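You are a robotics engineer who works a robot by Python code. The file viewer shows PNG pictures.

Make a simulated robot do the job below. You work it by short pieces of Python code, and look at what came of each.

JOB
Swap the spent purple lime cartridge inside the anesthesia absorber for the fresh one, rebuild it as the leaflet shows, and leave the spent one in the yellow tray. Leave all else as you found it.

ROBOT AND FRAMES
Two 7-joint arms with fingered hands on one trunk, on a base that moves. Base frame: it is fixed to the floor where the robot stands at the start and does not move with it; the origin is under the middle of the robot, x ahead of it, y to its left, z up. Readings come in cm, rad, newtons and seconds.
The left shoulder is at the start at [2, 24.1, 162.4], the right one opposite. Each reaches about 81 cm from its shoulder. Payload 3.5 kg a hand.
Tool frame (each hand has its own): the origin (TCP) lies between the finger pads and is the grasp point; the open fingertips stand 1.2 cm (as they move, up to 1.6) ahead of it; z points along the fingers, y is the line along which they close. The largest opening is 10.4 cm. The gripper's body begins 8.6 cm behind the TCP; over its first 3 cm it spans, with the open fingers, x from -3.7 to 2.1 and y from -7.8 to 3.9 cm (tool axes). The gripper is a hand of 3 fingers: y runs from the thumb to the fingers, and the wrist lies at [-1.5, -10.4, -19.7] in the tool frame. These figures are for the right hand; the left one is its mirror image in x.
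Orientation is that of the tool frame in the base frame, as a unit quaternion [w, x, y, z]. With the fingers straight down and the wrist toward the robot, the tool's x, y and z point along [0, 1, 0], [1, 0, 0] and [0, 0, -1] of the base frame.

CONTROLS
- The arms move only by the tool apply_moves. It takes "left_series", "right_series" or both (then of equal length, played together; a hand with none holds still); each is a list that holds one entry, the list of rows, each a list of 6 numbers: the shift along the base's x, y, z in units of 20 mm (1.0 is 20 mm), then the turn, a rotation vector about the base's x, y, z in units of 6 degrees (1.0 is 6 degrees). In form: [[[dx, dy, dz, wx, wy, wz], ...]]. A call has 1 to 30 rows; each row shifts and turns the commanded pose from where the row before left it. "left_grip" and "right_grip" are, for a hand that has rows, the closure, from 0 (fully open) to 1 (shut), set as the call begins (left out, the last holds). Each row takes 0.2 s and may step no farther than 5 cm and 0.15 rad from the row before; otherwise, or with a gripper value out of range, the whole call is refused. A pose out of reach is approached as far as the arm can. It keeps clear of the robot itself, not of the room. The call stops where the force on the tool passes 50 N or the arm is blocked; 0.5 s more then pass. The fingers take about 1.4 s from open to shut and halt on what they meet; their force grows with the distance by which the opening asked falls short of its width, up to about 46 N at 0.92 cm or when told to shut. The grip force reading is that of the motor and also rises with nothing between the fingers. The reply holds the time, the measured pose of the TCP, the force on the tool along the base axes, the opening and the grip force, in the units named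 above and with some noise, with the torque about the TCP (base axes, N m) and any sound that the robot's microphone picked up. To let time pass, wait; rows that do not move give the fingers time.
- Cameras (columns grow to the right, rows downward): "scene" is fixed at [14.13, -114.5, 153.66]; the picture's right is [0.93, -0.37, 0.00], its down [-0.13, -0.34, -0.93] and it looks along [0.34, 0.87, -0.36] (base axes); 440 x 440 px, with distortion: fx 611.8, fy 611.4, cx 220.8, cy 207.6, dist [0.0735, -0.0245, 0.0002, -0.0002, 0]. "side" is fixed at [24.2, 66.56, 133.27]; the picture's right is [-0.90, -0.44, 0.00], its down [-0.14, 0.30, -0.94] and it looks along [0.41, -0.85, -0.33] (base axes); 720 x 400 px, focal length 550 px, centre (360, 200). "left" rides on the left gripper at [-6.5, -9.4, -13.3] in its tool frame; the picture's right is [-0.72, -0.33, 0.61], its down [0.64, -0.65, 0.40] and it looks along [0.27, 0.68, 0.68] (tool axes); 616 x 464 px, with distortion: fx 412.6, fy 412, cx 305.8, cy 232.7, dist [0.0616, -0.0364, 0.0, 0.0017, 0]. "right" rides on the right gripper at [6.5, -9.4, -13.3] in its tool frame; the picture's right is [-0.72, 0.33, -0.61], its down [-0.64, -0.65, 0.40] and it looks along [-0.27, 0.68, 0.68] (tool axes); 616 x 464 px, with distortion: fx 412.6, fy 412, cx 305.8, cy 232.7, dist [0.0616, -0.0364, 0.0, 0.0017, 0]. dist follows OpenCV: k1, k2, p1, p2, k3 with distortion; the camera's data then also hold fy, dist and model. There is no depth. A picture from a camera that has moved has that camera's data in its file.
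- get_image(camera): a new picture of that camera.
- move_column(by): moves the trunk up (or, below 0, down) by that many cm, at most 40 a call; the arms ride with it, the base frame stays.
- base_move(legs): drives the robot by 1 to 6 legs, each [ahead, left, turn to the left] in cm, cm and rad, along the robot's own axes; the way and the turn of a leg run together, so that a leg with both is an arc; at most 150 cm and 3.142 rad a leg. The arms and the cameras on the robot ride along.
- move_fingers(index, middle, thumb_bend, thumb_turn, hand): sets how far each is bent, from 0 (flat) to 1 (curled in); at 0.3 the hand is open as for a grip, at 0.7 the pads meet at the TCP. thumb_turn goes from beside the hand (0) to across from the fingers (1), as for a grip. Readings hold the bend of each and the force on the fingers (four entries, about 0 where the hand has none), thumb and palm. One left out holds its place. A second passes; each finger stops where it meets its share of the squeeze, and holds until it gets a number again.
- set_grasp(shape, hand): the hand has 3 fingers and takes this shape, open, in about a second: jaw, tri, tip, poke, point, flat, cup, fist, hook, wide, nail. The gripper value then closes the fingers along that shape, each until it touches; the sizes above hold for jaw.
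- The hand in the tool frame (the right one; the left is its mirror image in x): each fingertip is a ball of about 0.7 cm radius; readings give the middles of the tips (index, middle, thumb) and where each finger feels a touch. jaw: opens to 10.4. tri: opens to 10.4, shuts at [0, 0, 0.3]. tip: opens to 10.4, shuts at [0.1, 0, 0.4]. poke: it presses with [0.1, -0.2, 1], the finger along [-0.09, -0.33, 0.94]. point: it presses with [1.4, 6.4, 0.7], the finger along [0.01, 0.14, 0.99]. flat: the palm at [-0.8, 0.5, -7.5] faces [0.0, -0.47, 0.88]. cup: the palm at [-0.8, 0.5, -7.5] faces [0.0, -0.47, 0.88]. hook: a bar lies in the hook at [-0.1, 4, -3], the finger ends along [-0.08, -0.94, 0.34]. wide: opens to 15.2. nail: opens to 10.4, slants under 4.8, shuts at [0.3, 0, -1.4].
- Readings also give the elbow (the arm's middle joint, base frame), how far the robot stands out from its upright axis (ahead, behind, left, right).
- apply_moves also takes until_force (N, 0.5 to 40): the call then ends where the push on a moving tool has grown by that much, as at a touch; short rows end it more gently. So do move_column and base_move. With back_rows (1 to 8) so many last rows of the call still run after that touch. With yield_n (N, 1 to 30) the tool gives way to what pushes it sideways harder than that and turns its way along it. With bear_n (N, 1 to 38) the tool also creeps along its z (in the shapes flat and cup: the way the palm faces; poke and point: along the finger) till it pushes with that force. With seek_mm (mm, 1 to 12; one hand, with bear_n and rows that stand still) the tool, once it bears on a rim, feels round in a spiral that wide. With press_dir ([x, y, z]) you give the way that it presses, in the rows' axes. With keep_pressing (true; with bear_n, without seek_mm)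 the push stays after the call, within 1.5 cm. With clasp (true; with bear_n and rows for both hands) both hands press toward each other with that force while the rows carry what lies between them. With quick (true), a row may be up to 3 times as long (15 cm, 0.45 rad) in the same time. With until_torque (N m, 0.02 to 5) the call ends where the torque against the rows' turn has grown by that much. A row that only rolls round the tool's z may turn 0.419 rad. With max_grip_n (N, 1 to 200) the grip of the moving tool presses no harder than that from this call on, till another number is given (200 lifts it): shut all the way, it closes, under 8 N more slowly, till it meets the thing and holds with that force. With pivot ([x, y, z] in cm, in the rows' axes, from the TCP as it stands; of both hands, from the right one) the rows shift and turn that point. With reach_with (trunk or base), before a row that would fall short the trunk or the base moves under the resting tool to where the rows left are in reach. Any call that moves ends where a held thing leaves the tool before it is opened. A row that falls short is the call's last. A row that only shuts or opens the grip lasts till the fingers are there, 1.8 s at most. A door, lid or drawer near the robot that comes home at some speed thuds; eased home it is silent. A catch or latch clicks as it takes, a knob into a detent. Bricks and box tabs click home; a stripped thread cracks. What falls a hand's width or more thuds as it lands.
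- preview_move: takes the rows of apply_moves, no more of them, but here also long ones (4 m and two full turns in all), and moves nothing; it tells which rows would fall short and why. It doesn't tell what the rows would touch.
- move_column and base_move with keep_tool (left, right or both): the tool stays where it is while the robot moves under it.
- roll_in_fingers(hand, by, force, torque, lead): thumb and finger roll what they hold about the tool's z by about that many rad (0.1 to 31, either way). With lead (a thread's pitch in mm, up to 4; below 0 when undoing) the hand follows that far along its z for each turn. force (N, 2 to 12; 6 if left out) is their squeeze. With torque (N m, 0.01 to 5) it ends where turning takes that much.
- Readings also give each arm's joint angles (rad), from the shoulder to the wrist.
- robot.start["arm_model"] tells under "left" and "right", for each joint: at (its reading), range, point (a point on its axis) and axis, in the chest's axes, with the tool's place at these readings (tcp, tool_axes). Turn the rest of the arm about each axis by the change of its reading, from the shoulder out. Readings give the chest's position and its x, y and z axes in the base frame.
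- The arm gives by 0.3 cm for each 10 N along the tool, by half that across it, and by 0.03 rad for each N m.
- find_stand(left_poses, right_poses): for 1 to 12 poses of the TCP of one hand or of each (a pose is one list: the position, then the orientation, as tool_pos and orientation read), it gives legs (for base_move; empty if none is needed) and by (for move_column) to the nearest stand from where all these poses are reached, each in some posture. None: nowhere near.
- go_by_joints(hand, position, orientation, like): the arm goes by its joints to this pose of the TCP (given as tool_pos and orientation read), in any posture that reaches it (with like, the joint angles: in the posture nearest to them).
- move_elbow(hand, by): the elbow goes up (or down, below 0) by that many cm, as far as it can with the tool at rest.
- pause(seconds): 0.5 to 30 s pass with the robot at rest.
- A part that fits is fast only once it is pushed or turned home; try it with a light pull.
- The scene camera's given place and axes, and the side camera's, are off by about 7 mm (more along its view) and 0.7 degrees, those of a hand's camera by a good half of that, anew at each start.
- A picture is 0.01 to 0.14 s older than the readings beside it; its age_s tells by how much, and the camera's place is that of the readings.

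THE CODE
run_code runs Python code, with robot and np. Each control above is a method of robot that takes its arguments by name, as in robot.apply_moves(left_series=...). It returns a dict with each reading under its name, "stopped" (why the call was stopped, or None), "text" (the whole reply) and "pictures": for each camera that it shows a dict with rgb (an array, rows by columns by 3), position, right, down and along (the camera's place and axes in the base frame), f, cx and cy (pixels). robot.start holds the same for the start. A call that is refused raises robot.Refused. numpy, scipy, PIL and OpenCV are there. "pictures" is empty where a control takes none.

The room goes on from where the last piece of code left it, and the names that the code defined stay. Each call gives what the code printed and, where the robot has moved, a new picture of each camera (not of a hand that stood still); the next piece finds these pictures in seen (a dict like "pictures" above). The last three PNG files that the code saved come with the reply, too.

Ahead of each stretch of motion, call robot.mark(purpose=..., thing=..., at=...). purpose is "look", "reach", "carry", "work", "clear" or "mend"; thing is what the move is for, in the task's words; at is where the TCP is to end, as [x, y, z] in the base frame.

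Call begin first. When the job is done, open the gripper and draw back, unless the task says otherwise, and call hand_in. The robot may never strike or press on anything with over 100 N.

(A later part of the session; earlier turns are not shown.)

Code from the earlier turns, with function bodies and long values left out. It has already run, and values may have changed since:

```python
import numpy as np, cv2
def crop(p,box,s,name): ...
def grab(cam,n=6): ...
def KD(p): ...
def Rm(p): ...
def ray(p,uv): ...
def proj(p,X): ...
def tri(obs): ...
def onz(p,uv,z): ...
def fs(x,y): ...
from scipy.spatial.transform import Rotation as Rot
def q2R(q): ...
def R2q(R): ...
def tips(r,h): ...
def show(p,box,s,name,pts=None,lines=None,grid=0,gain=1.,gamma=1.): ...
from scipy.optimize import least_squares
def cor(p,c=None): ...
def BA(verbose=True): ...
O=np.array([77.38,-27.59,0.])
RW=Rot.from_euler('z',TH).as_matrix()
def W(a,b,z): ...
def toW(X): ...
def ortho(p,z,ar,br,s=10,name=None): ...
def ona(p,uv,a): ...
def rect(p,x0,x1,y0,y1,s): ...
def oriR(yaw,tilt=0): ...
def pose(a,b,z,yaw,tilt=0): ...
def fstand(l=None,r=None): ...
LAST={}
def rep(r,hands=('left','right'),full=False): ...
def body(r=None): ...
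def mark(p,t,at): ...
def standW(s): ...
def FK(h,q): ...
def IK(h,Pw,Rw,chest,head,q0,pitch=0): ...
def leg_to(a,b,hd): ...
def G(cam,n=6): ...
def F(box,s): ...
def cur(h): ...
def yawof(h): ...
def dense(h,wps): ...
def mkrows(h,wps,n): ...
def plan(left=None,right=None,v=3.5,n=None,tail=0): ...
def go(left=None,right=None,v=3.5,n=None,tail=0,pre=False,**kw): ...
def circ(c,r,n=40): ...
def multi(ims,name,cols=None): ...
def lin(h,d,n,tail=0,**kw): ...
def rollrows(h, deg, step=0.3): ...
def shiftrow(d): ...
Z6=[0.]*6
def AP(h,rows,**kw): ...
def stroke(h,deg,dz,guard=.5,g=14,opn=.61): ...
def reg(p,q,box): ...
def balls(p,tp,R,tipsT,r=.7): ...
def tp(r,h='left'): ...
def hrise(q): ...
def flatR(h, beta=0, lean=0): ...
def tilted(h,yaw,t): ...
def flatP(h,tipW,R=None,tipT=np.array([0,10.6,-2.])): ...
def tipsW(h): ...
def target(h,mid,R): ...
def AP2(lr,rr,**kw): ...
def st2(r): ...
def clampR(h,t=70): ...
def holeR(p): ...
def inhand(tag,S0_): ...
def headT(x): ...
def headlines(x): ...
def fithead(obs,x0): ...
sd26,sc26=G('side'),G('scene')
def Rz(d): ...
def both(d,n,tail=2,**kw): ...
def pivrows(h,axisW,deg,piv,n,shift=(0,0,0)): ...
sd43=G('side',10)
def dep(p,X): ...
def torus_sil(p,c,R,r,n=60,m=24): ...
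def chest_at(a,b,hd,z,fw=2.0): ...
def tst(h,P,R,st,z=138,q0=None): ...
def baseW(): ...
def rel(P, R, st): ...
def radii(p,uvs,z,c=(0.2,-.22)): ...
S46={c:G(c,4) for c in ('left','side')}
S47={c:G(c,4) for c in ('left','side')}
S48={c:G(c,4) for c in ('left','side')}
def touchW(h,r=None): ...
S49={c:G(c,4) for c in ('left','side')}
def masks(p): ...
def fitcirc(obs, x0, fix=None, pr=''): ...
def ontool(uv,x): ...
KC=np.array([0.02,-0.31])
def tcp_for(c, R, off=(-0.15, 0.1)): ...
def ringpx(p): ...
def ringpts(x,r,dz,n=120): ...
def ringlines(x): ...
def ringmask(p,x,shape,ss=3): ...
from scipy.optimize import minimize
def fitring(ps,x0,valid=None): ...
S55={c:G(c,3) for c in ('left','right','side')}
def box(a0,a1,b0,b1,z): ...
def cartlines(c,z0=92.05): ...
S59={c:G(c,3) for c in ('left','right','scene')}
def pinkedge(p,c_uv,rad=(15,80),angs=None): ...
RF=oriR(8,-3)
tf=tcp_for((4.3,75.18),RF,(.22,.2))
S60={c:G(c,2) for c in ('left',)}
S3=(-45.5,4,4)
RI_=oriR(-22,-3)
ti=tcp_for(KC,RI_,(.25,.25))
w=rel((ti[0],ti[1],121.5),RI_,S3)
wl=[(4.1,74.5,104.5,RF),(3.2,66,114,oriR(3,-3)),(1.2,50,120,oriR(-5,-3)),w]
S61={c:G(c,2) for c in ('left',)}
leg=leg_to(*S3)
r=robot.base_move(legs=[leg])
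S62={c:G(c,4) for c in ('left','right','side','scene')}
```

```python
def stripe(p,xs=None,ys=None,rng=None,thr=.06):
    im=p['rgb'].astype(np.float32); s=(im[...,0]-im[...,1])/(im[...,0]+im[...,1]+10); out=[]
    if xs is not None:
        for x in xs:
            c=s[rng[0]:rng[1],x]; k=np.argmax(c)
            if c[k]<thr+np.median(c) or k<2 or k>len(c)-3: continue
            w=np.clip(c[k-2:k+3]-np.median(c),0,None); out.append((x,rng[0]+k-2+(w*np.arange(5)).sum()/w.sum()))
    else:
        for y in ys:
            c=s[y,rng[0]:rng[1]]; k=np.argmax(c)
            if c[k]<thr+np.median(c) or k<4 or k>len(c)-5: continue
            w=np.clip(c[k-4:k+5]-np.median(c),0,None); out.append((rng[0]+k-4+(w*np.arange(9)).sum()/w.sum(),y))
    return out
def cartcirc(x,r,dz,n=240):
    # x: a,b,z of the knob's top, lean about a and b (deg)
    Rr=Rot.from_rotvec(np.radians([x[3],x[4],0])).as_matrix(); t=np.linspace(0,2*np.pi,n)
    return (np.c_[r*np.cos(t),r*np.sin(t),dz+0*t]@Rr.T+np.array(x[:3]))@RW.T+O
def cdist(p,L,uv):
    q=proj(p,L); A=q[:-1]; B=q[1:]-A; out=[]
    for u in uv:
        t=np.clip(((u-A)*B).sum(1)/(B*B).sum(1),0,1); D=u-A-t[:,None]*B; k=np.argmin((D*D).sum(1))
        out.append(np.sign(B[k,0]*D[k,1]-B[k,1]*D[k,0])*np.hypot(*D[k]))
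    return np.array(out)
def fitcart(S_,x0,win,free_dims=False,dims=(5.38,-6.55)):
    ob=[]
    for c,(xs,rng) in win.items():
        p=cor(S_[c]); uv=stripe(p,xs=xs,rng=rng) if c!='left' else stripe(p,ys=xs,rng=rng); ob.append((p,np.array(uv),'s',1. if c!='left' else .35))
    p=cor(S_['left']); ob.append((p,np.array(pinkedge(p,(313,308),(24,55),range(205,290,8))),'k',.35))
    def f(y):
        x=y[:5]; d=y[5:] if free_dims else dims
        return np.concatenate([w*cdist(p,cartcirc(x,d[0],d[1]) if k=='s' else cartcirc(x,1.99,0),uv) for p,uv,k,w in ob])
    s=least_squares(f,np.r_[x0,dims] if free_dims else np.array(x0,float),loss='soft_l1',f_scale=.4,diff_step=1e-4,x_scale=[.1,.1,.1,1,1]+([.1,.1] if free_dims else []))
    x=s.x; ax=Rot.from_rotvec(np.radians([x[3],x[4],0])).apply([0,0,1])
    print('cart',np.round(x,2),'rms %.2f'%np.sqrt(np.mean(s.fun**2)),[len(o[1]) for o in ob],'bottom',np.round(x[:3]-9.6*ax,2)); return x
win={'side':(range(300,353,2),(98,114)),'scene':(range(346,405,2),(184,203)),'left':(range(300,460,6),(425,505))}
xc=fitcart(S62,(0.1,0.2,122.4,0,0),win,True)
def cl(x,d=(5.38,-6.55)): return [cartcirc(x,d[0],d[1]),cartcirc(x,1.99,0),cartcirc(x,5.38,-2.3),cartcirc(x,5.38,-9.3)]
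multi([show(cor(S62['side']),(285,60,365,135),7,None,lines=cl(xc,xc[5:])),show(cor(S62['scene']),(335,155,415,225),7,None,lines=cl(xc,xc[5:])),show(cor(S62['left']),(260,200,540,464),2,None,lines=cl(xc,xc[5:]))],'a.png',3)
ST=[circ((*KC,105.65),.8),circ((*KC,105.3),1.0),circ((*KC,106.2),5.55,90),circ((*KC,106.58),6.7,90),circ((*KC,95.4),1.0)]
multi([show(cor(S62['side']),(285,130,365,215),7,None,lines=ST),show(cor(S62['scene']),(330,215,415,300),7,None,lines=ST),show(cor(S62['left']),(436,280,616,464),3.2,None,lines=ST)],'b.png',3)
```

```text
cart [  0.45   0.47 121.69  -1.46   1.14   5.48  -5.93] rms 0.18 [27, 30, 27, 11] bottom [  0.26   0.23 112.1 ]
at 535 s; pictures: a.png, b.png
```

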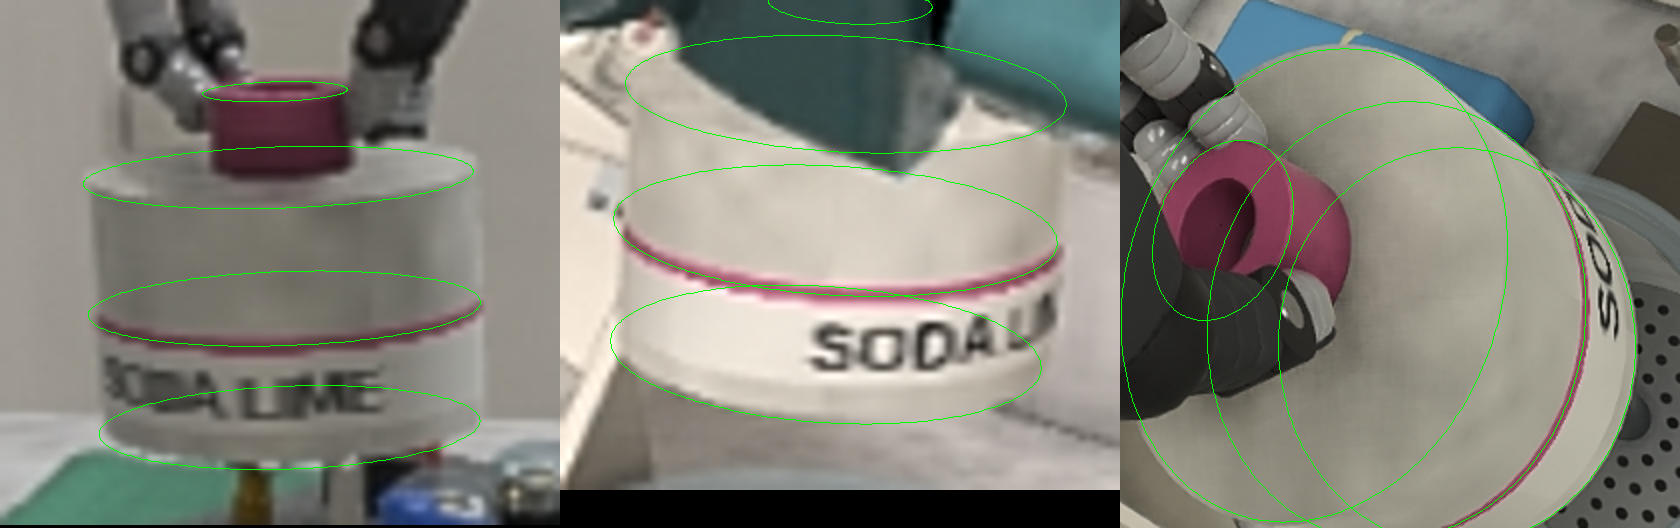

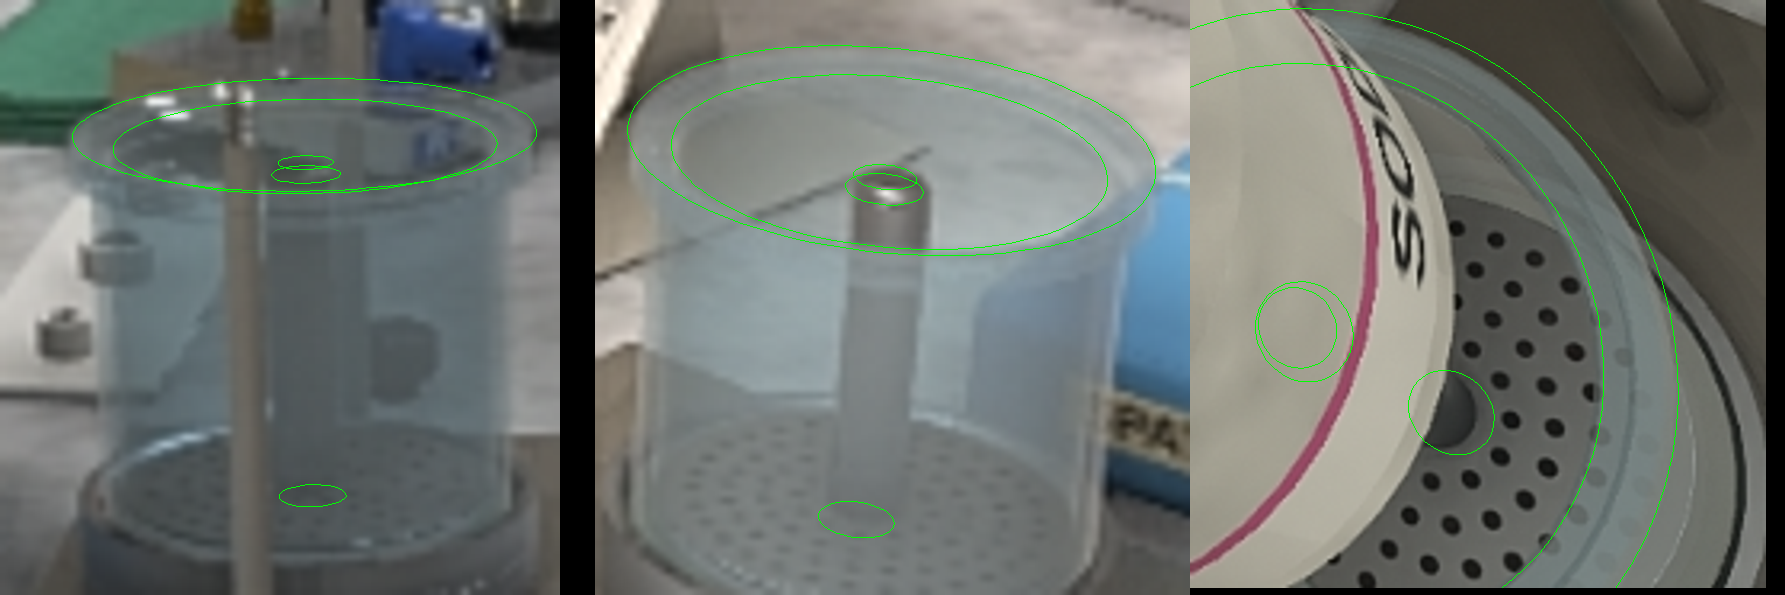

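```python
p0,R0_=cur('left'); piv=np.array([0.2,0.15,112.6])
dR=Rot.from_rotvec(np.radians([1.1,-0.9,0])).as_matrix()
p1=piv+dR@(p0-piv)+np.array([-.05,-.43,-5.2]); R1=RW@dR@RW.T@R0_
r=go(left=[(*p1,R1)],v=1.0,tail=1); tp(r)
S63={c:G(c,4) for c in ('left','right','side','scene')}
win={'side':(range(301,353,2),(124,142)),'scene':(range(344,403,2),(211,230)),'left':(range(300,460,6),(425,505))}
xc=fitcart(S63,(0.2,-0.2,116.8,0,0),win,False,(5.42,-6.2))
multi([show(cor(S63['side']),(285,90,365,175),8,None),show(cor(S63['scene']),(330,185,415,270),8,None)],'a.png',2)
multi([show(cor(S63['left']),(400,240,616,464),3.4,None,gamma=.8),show(cor(S63['right']),(0,0,160,200),3.8,None,gamma=.8)],'b.png',2)
```

```text
t 536.6 stopped: None
  left W [ -0.29  -0.58 116.39] yaw -21.6 z [ 0.05  0.   -1.  ] F [ 0.06 -0.13 -6.5 ] M [-0.03  0.02  0.  ] gap 3.03 grip 25.1 ff [14.7, 8.2, 0.1, 0.1, 21.9, 0.0] q [1.023, 0.07, -1.133, 1.759, 0.454, -1.581, 0.846] elb [-18.17  29.28 125.16]
  KEYS {'left_touch': [[-0.41, 1.92, 0.31], [0.97, 2.2, 0.2], [-0.02, -1.64, 0.29]], "left joints allow a turn about the tool's z of": [2.094, -1.571]}
    tips [[-0.49, 2.35, 0.46], [0.99, 2.69, 0.41], [0.01, -2.02, 0.28]] ff [14.7, 8.2, 0.1, 0.1, 21.9, 0.0] touch [[-0.41, 1.92, 0.31], [0.97, 2.2, 0.2], [-0.02, -1.64, 0.29]] mean [0. 0. 0.]
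cart [  0.3   -0.24 116.72  -1.65   0.93] rms 0.24 [25, 30, 27, 11] bottom [  0.14  -0.52 107.13]
at 537 s; pictures: scene, left, side, a.png, b.png
```

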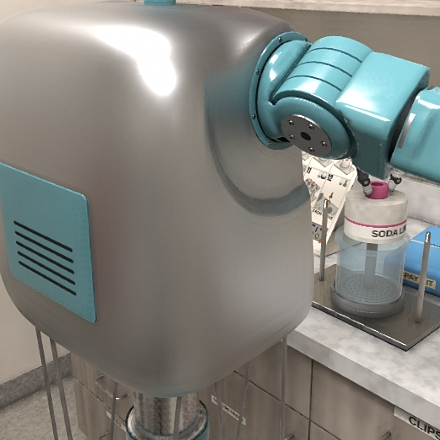

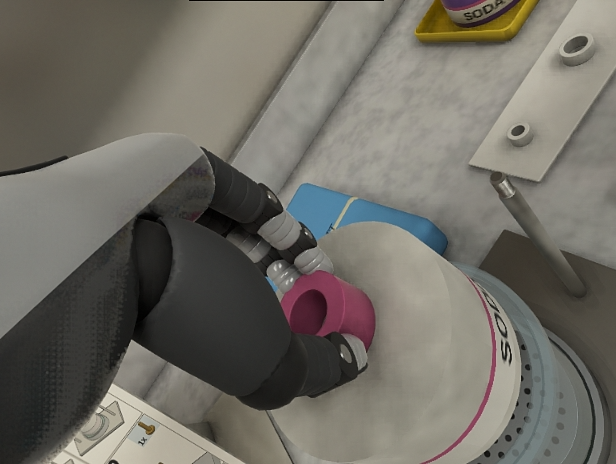

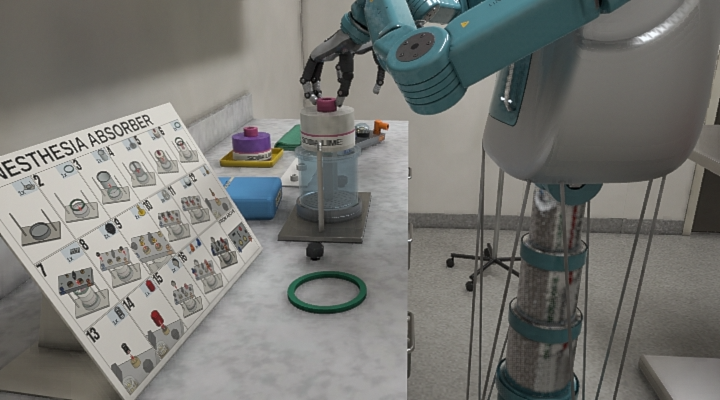

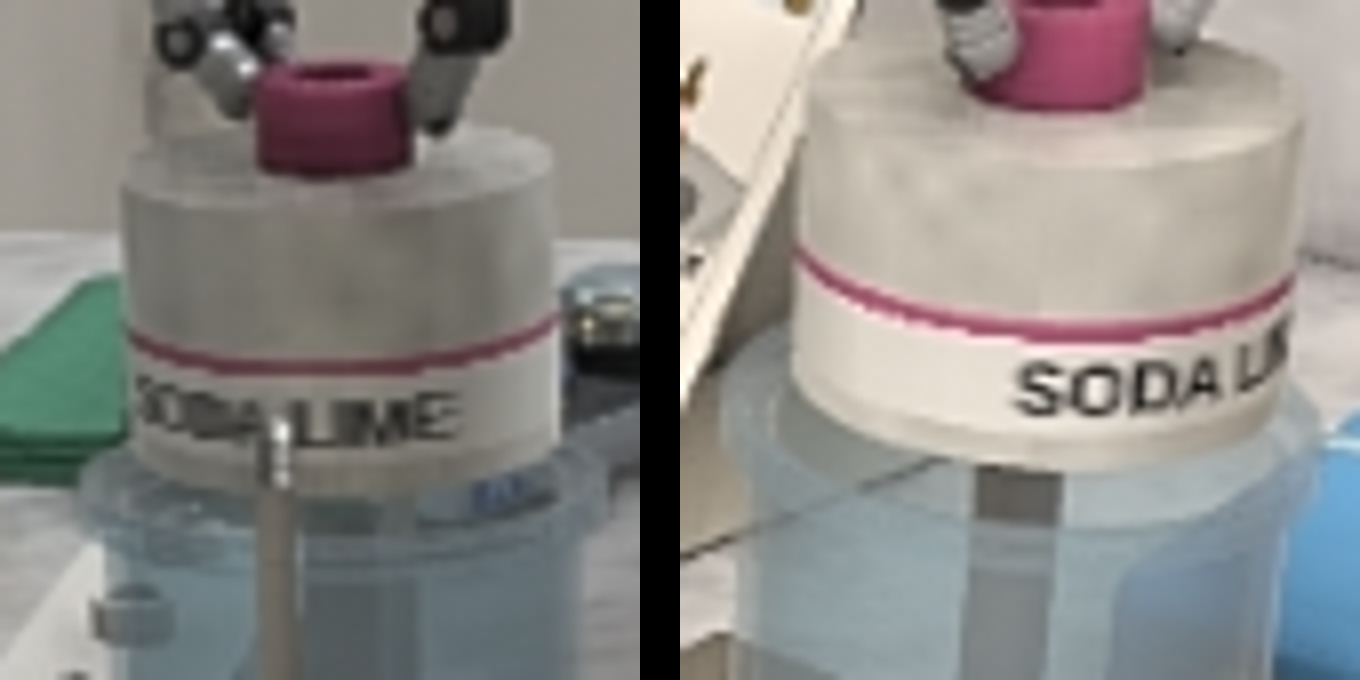

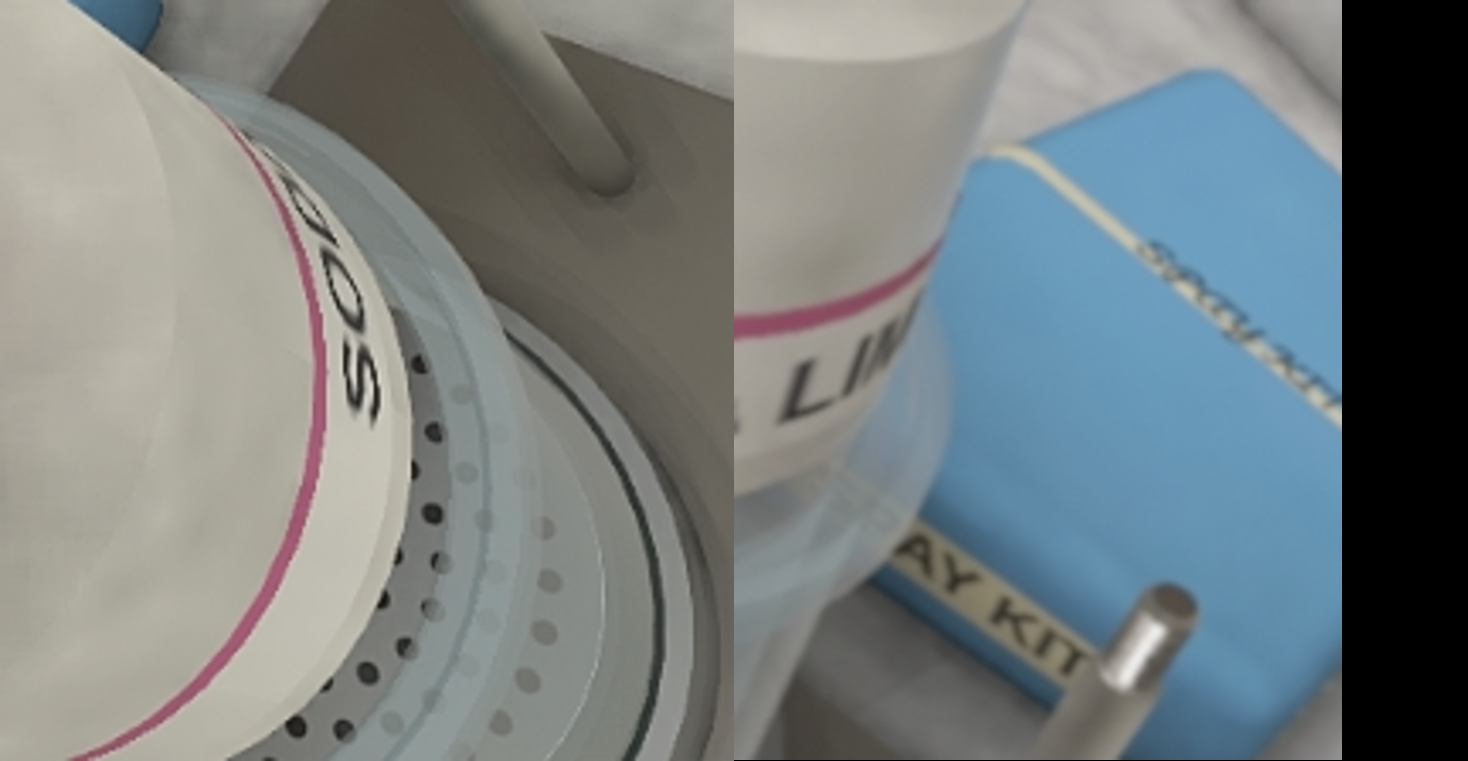

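```python
def vl(c,r,z0,z1,p):
    # silhouette lines of an upright cylinder
    o=toW(p['position'])[:2]; d=np.array(c)-o; L=np.linalg.norm(d); d/=L; n=np.array([-d[1],d[0]]); s=r/L
    return [np.array([W(*(np.array(c)+r*(sg*n*np.sqrt(1-s*s)-d*s)),z) for z in np.linspace(z0,z1,5)]) for sg in (1,-1)]
def edges(p,c,r,z0,z1,half=3.0):
    g=p['rgb'].astype(np.float32); out=[]
    for L in vl(c,r,z0,z1,p):
        uv=proj(p,np.linspace(L[0],L[-1],14)); t=uv[-1]-uv[0]; t/=np.linalg.norm(t); n=np.array([t[1],-t[0]]); n*=np.sign(n[0])
        s=np.arange(-half,half+.01,.1); U=(uv[:,None,:]+s[None,:,None]*n).astype(np.float32)
        prof=cv2.remap(g,U[...,0],U[...,1],cv2.INTER_CUBIC).mean(0); gr=np.linalg.norm(np.gradient(prof,axis=0),axis=1); gr=np.convolve(gr,np.ones(5)/5,'same')
        k=np.argmax(gr); dist=np.linalg.norm(L[2]-p['position']); out.append(s[k]*((L[2]-p['position'])@p['along'])/p['f'])
    return np.round(out,2),round(float(np.mean(out)),2)
for nm,p in (('side',cor(S63['side'])),('scene',cor(S63['scene']))):
    print(nm,'fresh low',edges(p,KC,5.4,108.6,110.2),'fresh up',edges(p,KC,5.4,111.3,113.8),'knob',edges(p,KC,2,115,116.3),'can',edges(p,KC,6.05,98,104),'stem',edges(p,KC,1,101,104.5))
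print('spent side',edges(cor(sd43),KC,5.4,99,102.3),'scene',edges(cor(sc26),KC,5.4,99,102.3))
print('stem before',edges(cor(S62['scene']),KC,1,103.8,105.2),edges(cor(S62['scene']),KC,1,97,102))
ln=lambda p:vl(KC,5.4,107.5,114.5,p)+vl(KC,6.05,97,105,p)+vl(KC,1,97,105.4,p)
multi([show(cor(S63['side']),(285,90,365,175),8,None,lines=ln(cor(S63['side']))),show(cor(S63['scene']),(330,185,415,270),8,None,lines=ln(cor(S63['scene'])))],'a.png',2)
```

```text
side fresh low (array([0.14, 0.  ]), 0.07) fresh up (array([-0.06, -0.3 ]), -0.18) knob (array([-0.08, -0.28]), -0.18) can (array([-0.12, -0.21]), -0.16) stem (array([-0.41,  0.57]), 0.08)
scene fresh low (array([0.33, 0.4 ]), 0.37) fresh up (array([-0.16,  0.18]), 0.01) knob (array([-0.23,  0.16]), -0.04) can (array([0.23, 0.19]), 0.21) stem (array([0.26, 0.22]), 0.24)
spent side (array([-0.04, -0.12]), -0.08) scene (array([-0.44,  0.52]), 0.04)
stem before (array([0.26, 0.24]), 0.25) (array([0.25, 0.19]), 0.22)
at 537 s; pictures: a.png
```

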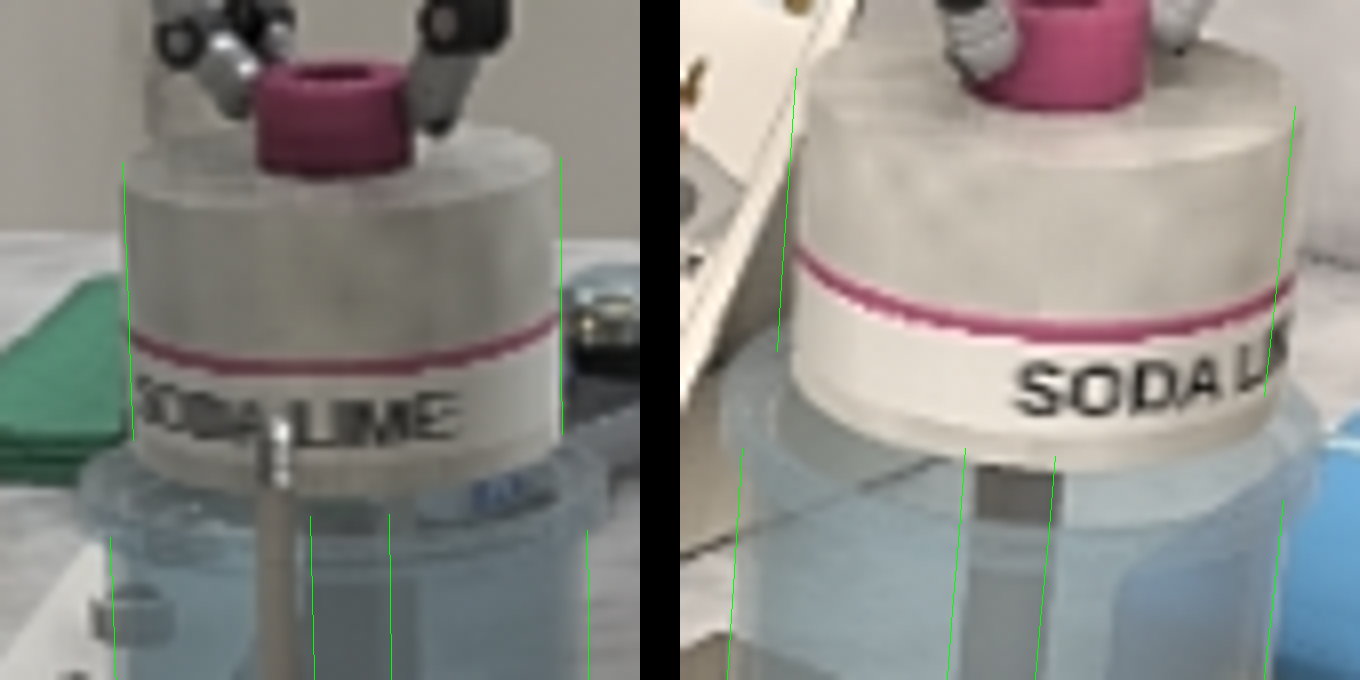

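```python
rows=[shiftrow((.07,.15,-.15)),shiftrow((.07,.14,-.2))]+[shiftrow((0,0,-.25))]*11
r=AP('left',rows,until_force=3.5); tp(r)
S64={c:G(c,3) for c in ('left','side','scene')}
multi([show(cor(S64['side']),(285,100,365,185),8,None),show(cor(S64['scene']),(330,195,415,280),8,None)],'a.png',2)
print('slip',reg(S63['left'],S64['left'],(295,272,372,330)))
```

```text
t539.6 [ -0.19  -0.26 113.34] yaw -21.6 F [-0.19  0.07 -6.3 ] M [-0.02  0.04  0.01] gap 2.98 g 25.3 q [ 0.97  0.1  -1.17  1.74  0.41 -1.51  0.85]   []
    tips [[-0.57, 2.32, 0.46], [0.99, 2.69, 0.41], [0.01, -2.02, 0.28]] ff [14.1, 8.1, 0.0, 0.1, 22.2, 0.0] touch [[-0.47, 1.99, 0.42], [0.99, 2.16, 0.35], [0.05, -1.6, 0.27]] mean [0. 0. 0.]
slip [ 0.06 -0.09]
at 540 s; pictures: scene, left, side, a.png
```

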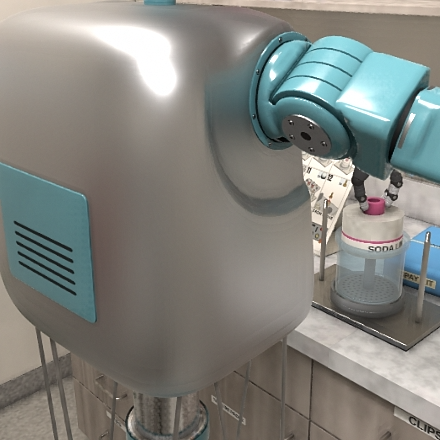

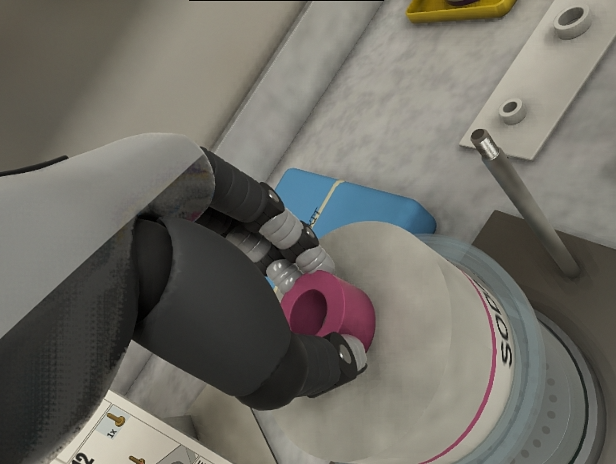

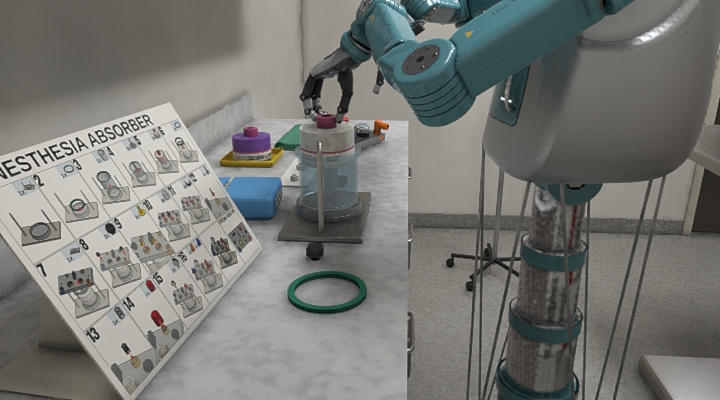

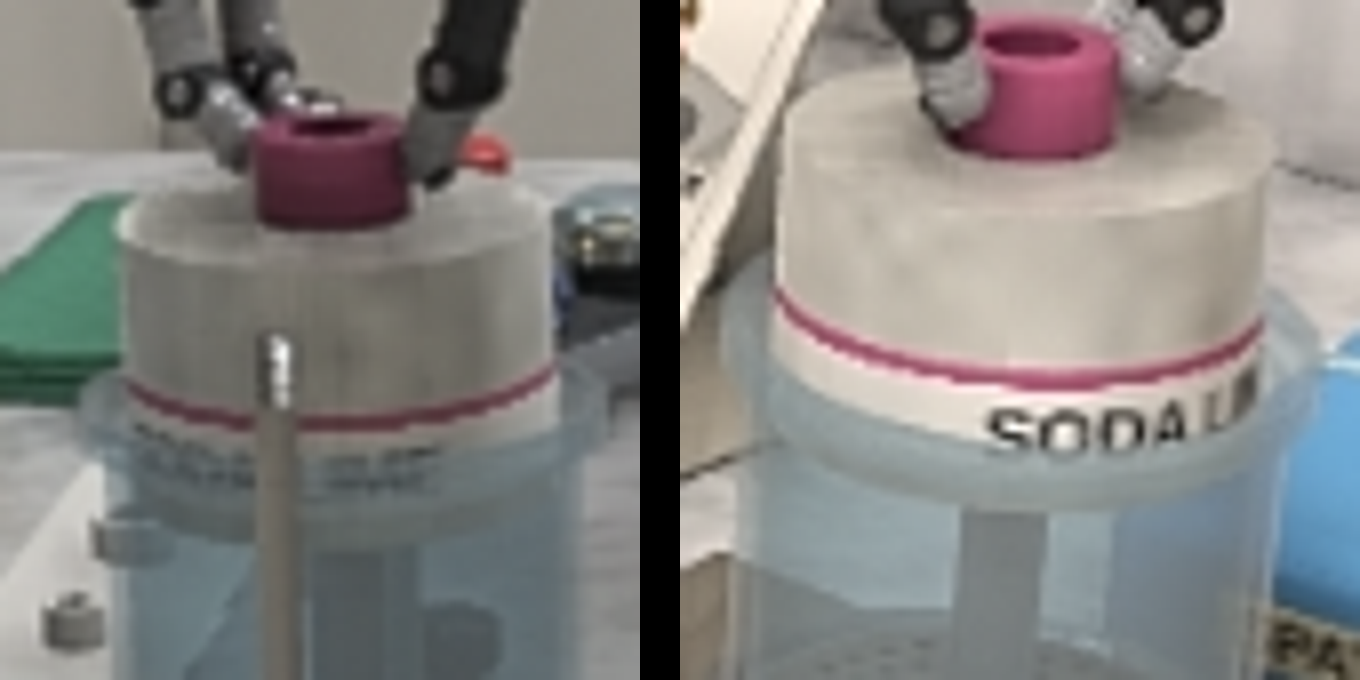

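```python
rows=[shiftrow((-.005,-.01,-.5))]*15+[shiftrow((0,0,-z_)) for z_ in (.4,.3,.25,.2,.2,.15,.15,.15,.15,.15)]
r=AP('left',rows,until_force=6.5); tp(r)
S65={c:G(c,3) for c in ('left','side','scene')}
multi([show(cor(sd43),(285,130,365,225),6,None),show(cor(S65['side']),(285,130,365,225),6,None),show(cor(sc26),(330,215,415,320),5.4,None),show(cor(S65['scene']),(330,215,415,320),5.4,None)],'a.png',4)
```

```text
t544.4 [ -0.26  -0.5  104.88] yaw -21.6 F [ 0.22  0.02 -3.5 ] M [ 0.01  0.02 -0.01] gap 3.05 g 24.8 q [ 0.85  0.11 -1.26  1.62  0.28 -1.31  0.87] stopped in row 21 (left hand): the force on the tool changed by as much as was asked; the commanded pose now lies on the row's line, as far along as the tool got  []
    tips [[-0.57, 2.32, 0.46], [1.03, 2.73, 0.31], [-0.06, -1.97, 0.14]] ff [14.7, 8.1, 0.1, 0.0, 22.9, 0.1] touch [[-0.48, 1.97, 0.41], [1.02, 2.17, 0.34], [-0.04, -1.42, 0.33]] mean [0. 0. 0.]
at 544 s; pictures: scene, left, side, a.png
```

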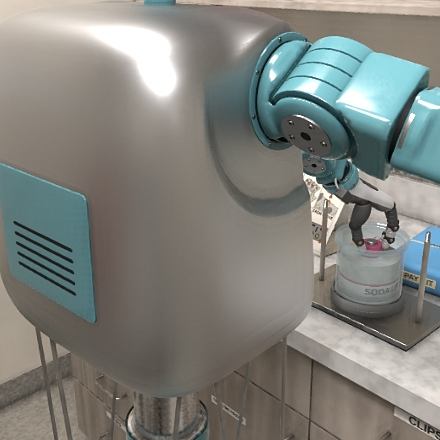

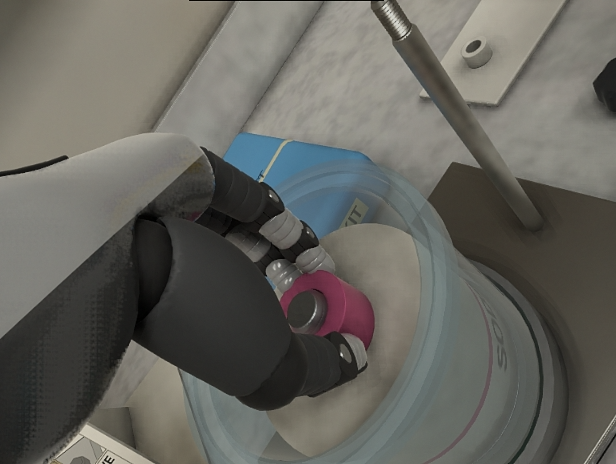

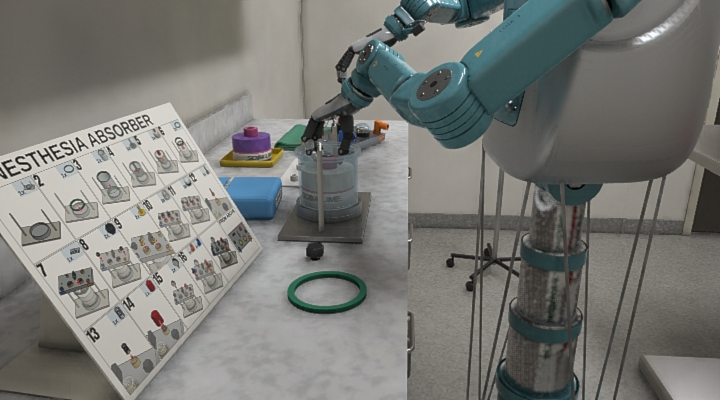

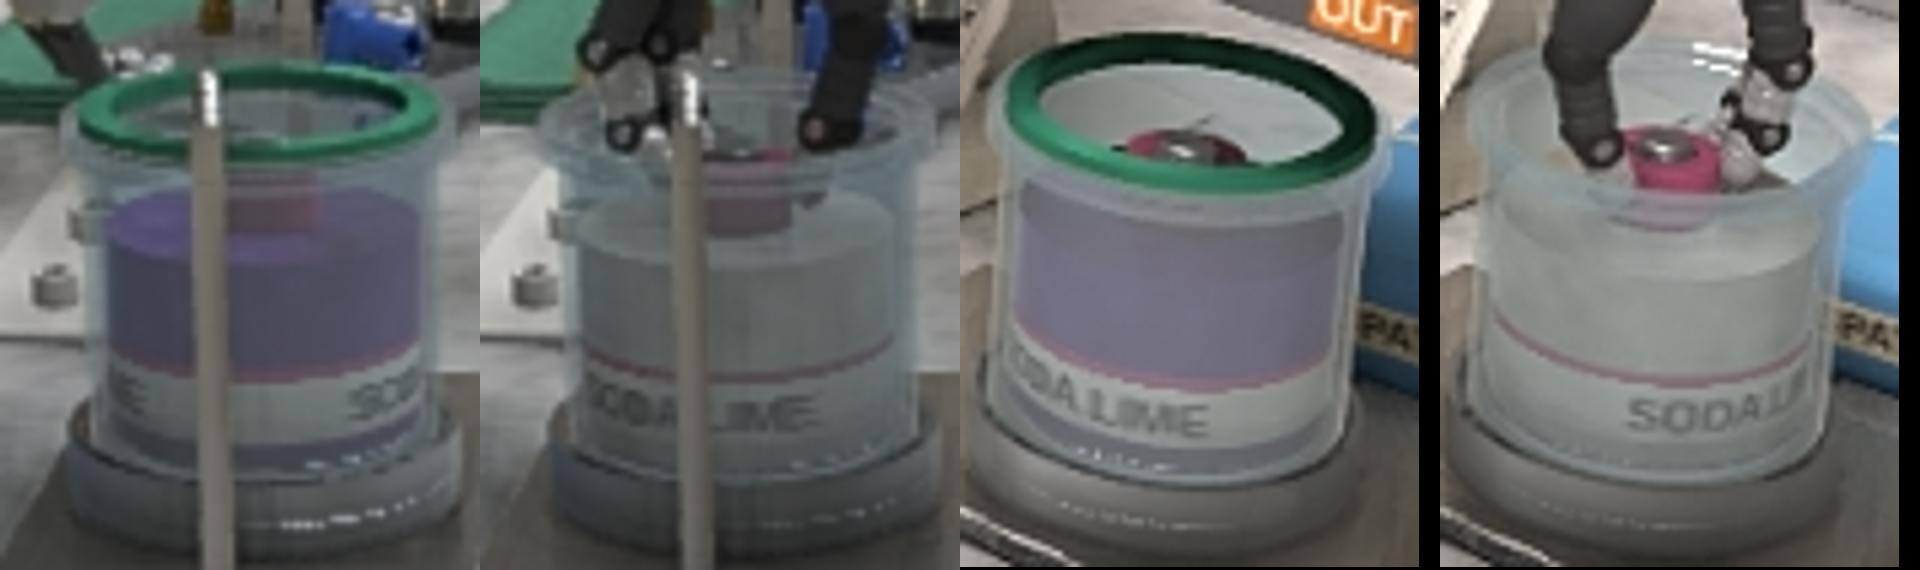

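```python
vL=np.ones((464,616)); vL[:,:400]=0; vL[:320]=0
vS=np.zeros((400,720)); vS[262:322,280:375]=1
vC=np.zeros((440,440)); vC[235:278,198:268]=1
def fitring2(ps,x0,valid,free=(0,1),step=(.3,.3,.3,4,4),maxfev=120):
    ms=[cv2.GaussianBlur(masks(p)['green'].astype(np.float32),(0,0),1.2) for p in ps]; x0=np.array(x0,float); free=list(free)
    def f(y):
        x=x0.copy(); x[free]=y; e=0
        for p,m,v in zip(ps,ms,valid):
            k=cv2.GaussianBlur(ringmask(p,x,m.shape,2).astype(np.float32),(0,0),1.2); e+=((k-m)**2*v).sum()/((m*v).sum()+1)
        return e
    y0=x0[free]; sim=np.vstack([y0]+[y0+np.eye(len(free))[i]*step[j] for i,j in enumerate(free)])
    s=minimize(f,y0,method='Nelder-Mead',options=dict(initial_simplex=sim,xatol=.01,fatol=1e-4,maxfev=maxfev)); x=x0.copy(); x[free]=s.x; print('ring',np.round(x,2),round(s.fun,3)); return x
xg=fitring2([cor(S55['left'])],(-4.1,32.55,92.43,0,0),[vL]); fitring2([cor(S65['side'])],(-4.1,32.55,92.43,0,0),[vS]); fitring2([cor(S59['scene'])],(-4.1,32.55,92.43,0,0),[vC])
mark('clear','fresh lime cartridge',W(-.3,0,114))
r=AP('left',[Z6,Z6]+[shiftrow((0,0,z_)) for z_ in (.3,.7,1.2,1.6)],grip=.555); tp(r)
gp=(xg[0]+5.58,xg[1]-.07)
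mark('reach','upper gasket',W(gp[0],gp[1],91.5))
wl=[(-.2,2,113.8,oriR(-18,-3)),(0.3,12,115,oriR(-10,-3)),(1,24,109,oriR(-3,-3)),(gp[0],gp[1],98,oriR(0,-3))]
r=go(wl,v=3.2)
r=robot.set_grasp(shape='nail',hand='left'); LAST.update({k:v for k,v in r.items() if k!='pictures'})
r=go(left=[(gp[0],gp[1],93.2,oriR(0,-3))],v=1.2,tail=2,left_grip=.80); tp(r)
S66={c:G(c,3) for c in ('left','side','scene')}
vL=np.ones((464,616)); vL[:,:378]=0; vL[445:,:300]=1; vL[:200]=0
xg=fitring2([cor(S66['left'])],xg,[vL])
show(cor(S66['left']),(200,200,616,464),2.6,'a.png',lines=ringlines(xg),pts=tips(LAST,'left'),gamma=.7)
show(cor(S66['scene']),(330,215,415,320),7,'b.png')
```

```text
ring [-4.18 32.51 92.43  0.    0.  ] 0.006
ring [-4.09 32.75 92.43  0.    0.  ] 0.053
ring [-4.13 32.44 92.43  0.    0.  ] 0.043
t546.9 [ -0.44  -0.46 108.66] yaw -21.6 F [-0.3   0.33  0.  ] M [-0.02 -0.03 -0.02] gap 4.73 g 0.0 q [ 0.89  0.11 -1.21  1.69  0.33 -1.41  0.85]   []
    tips [[-0.6, 3.11, 0.43], [1.08, 2.98, 0.39], [0.03, -3.09, 0.28]] ff [0.0, 0.0, 0.0, 0.0, 0.1, 0.1] touch None mean [0. 0. 0.]
t 550.6 stopped: None
  left W [ 1.34 32.43 97.97] yaw -0.2 z [ 0.05  0.   -1.  ] F [ 0.72 -0.07  0.8 ] M [ 0.01  0.01 -0.03] gap 4.73 grip 0.1 ff [0.1, 0.0, 0.1, 0.0, 0.0, 0.0] q [0.55, 0.803, -0.932, 1.724, 0.394, -0.944, 0.836] elb [-33.    48.95 122.1 ]
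  KEYS {"left joints allow a turn about the tool's z of": [2.094, -2.618]}
t 553.8 stopped: None
  left W [ 1.45 32.4  93.35] yaw 0.3 z [ 0.05 -0.01 -1.  ] F [ 0.67 -0.48 -0.7 ] M [ 0.04 -0.04 -0.03] gap 2.16 grip 0.0 ff [0.0, 0.1, 0.0, 0.1, 0.1, 0.0] q [0.496, 0.731, -0.941, 1.578, 0.311, -0.822, 0.848] elb [-33.5   47.23 119.99]
  KEYS {'left_mean force': [-0.06, -0.14, 0.23], 'right_mean force': [-0.29, 0.0, 0.08], "left joints allow a turn about the tool's z of": [0.524, -2.269]}
    tips [[-0.28, 1.72, -1.38], [0.93, -0.35, -4.71], [-0.18, -2.01, -1.49]] ff [0.0, 0.1, 0.0, 0.1, 0.1, 0.0] touch None mean [-0.11 -0.11  0.23]
ring [-4.19 32.38 92.43  0.    0.  ] 0.003
at 554 s; pictures: scene, left, side, a.png, b.png
```

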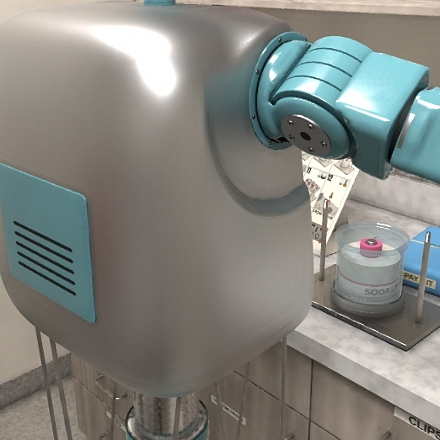

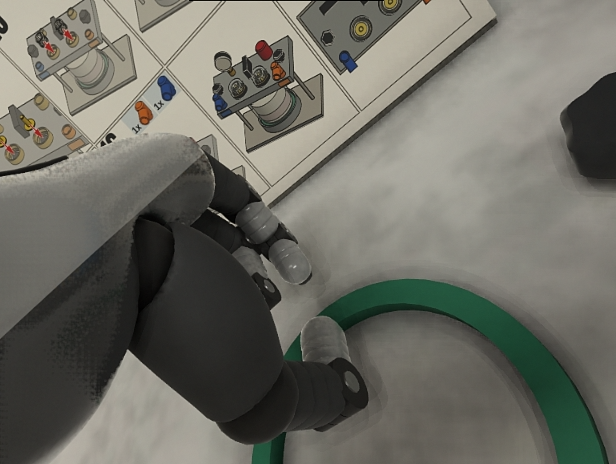

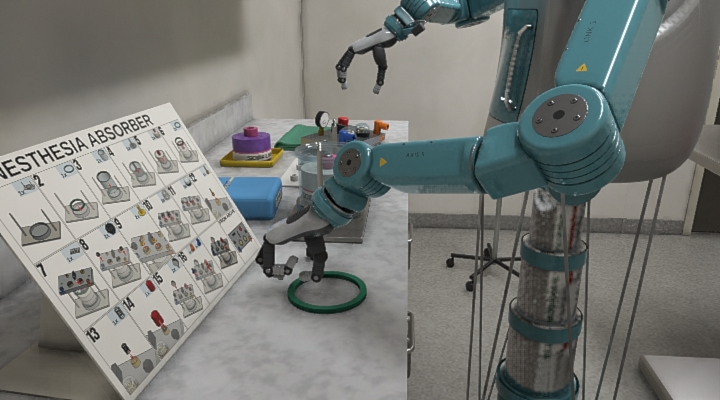

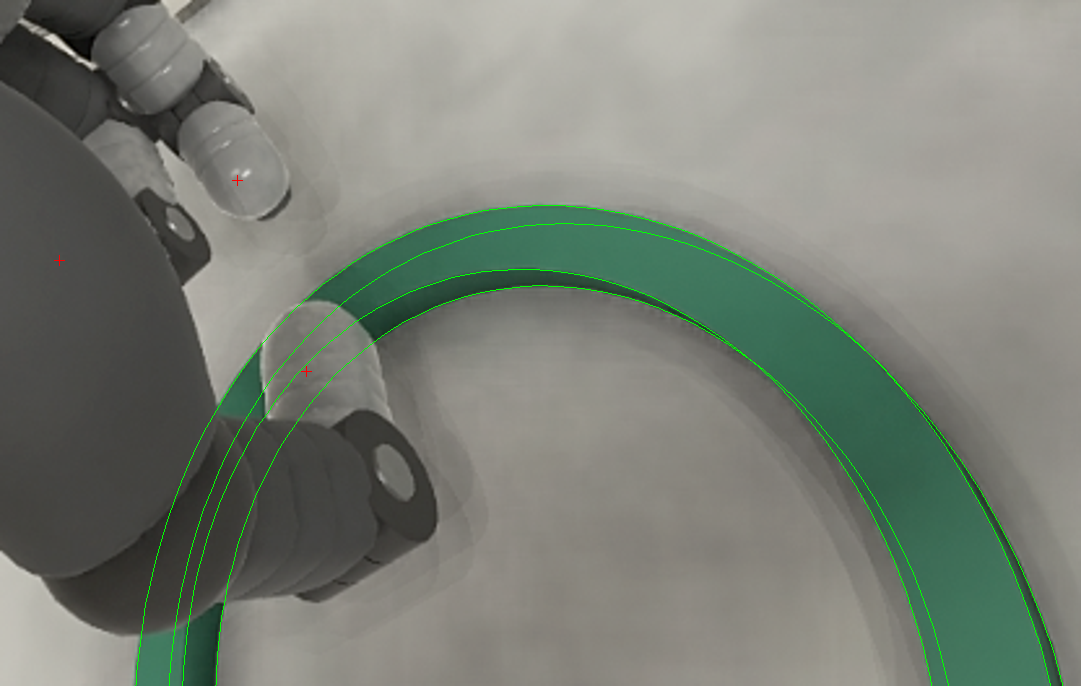

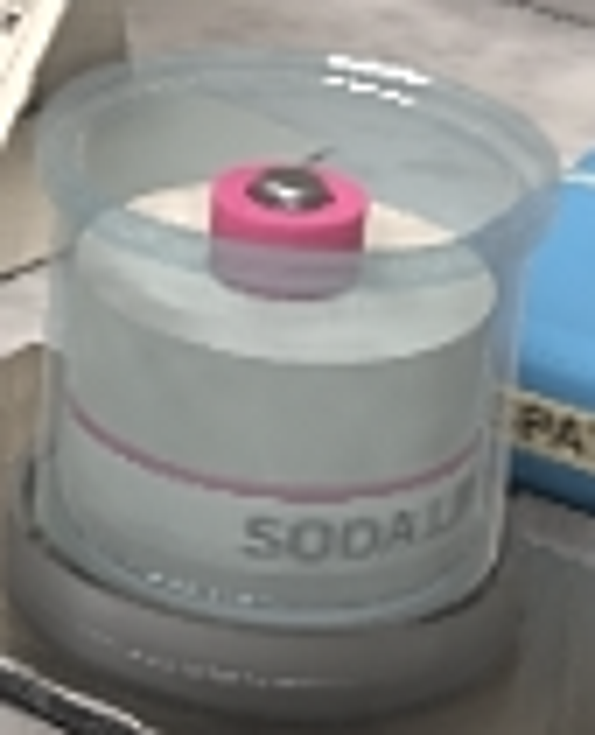

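```python
for S_ in (S46,S47,S48,S49):
    v=np.ones((464,616)); v[:,:378]=0; v[445:,:300]=1; v[:200]=0
    fitring2([cor(S_['left'])],(.1,-.3,106.58,0,0),[v])
p0=cur('left')[0]; d=np.array([1.36,32.36,91.45])-p0
r=AP('left',[shiftrow(d*k) for k in (.16,.18,.18,.16,.13,.11,.08)],until_force=2); tp(r)
r=AP('left',[Z6]*4,grip=1.,max_grip_n=12); tp(r); print(tipsW('left'),touchW('left',r))
S67={c:G(c,2) for c in ('left',)}
xg2=fitring2([cor(S67['left'])],xg,[vL],free=(0,1,3,4))
show(cor(S67['left']),(200,200,616,464),2.6,'a.png',lines=ringlines(xg2),pts=tips(LAST,'left'),gamma=.7)
```

```text
ring [  0.    -0.39 106.58   0.     0.  ] 0.003
ring [  0.08  -0.34 106.58   0.     0.  ] 0.002
ring [  0.06  -0.34 106.58   0.     0.  ] 0.003
ring [ -0.08  -0.23 106.58   0.     0.  ] 0.003
t556.0 [ 1.46 32.31 91.35] yaw 0.2 F [ 0.15 -0.17  1.4 ] M [-0.03  0.03  0.03] gap 2.11 g 0.0 q [ 0.48  0.7  -0.94  1.51  0.28 -0.77  0.85] stopped in row 7 (left hand): the force on the tool changed by as much as was asked; the commanded pose now lies on the row's line, as far along as the tool got  []
    tips [[-0.28, 1.72, -1.38], [0.93, -0.35, -4.71], [-0.16, -1.83, -1.51]] ff [0.0, 0.0, 0.0, 0.0, 1.4, 0.0] touch [None, None, [-0.09, -1.87, -0.72]] mean [0. 0. 0.]
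t558.2 [ 1.46 32.31 91.32] yaw 0.3 F [ 0.09 -0.04  0.  ] M [-0.02 -0.    0.  ] gap 0.49 g 12.2 q [ 0.48  0.7  -0.94  1.51  0.28 -0.77  0.85]   []
    tips [[-0.43, 0.76, -1.44], [0.93, -0.42, -5.71], [-0.22, -1.22, -1.58]] ff [10.0, 0.0, 0.0, 0.1, 10.0, 0.0] touch [[-0.09, 0.24, -1.01], None, [-0.12, -0.69, -1.15]] mean [-0.05  0.11  0.38]
[[ 2.14 31.89 92.8 ]
 [ 0.72 33.26 96.99]
 [ 0.16 32.09 92.83]] [array([ 1.64, 32.22, 92.34]), None, array([ 0.71, 32.19, 92.43])]
ring [-4.43 32.13 92.43  0.32 -0.16] 0.003
at 558 s; pictures: scene, left, side, a.png
```

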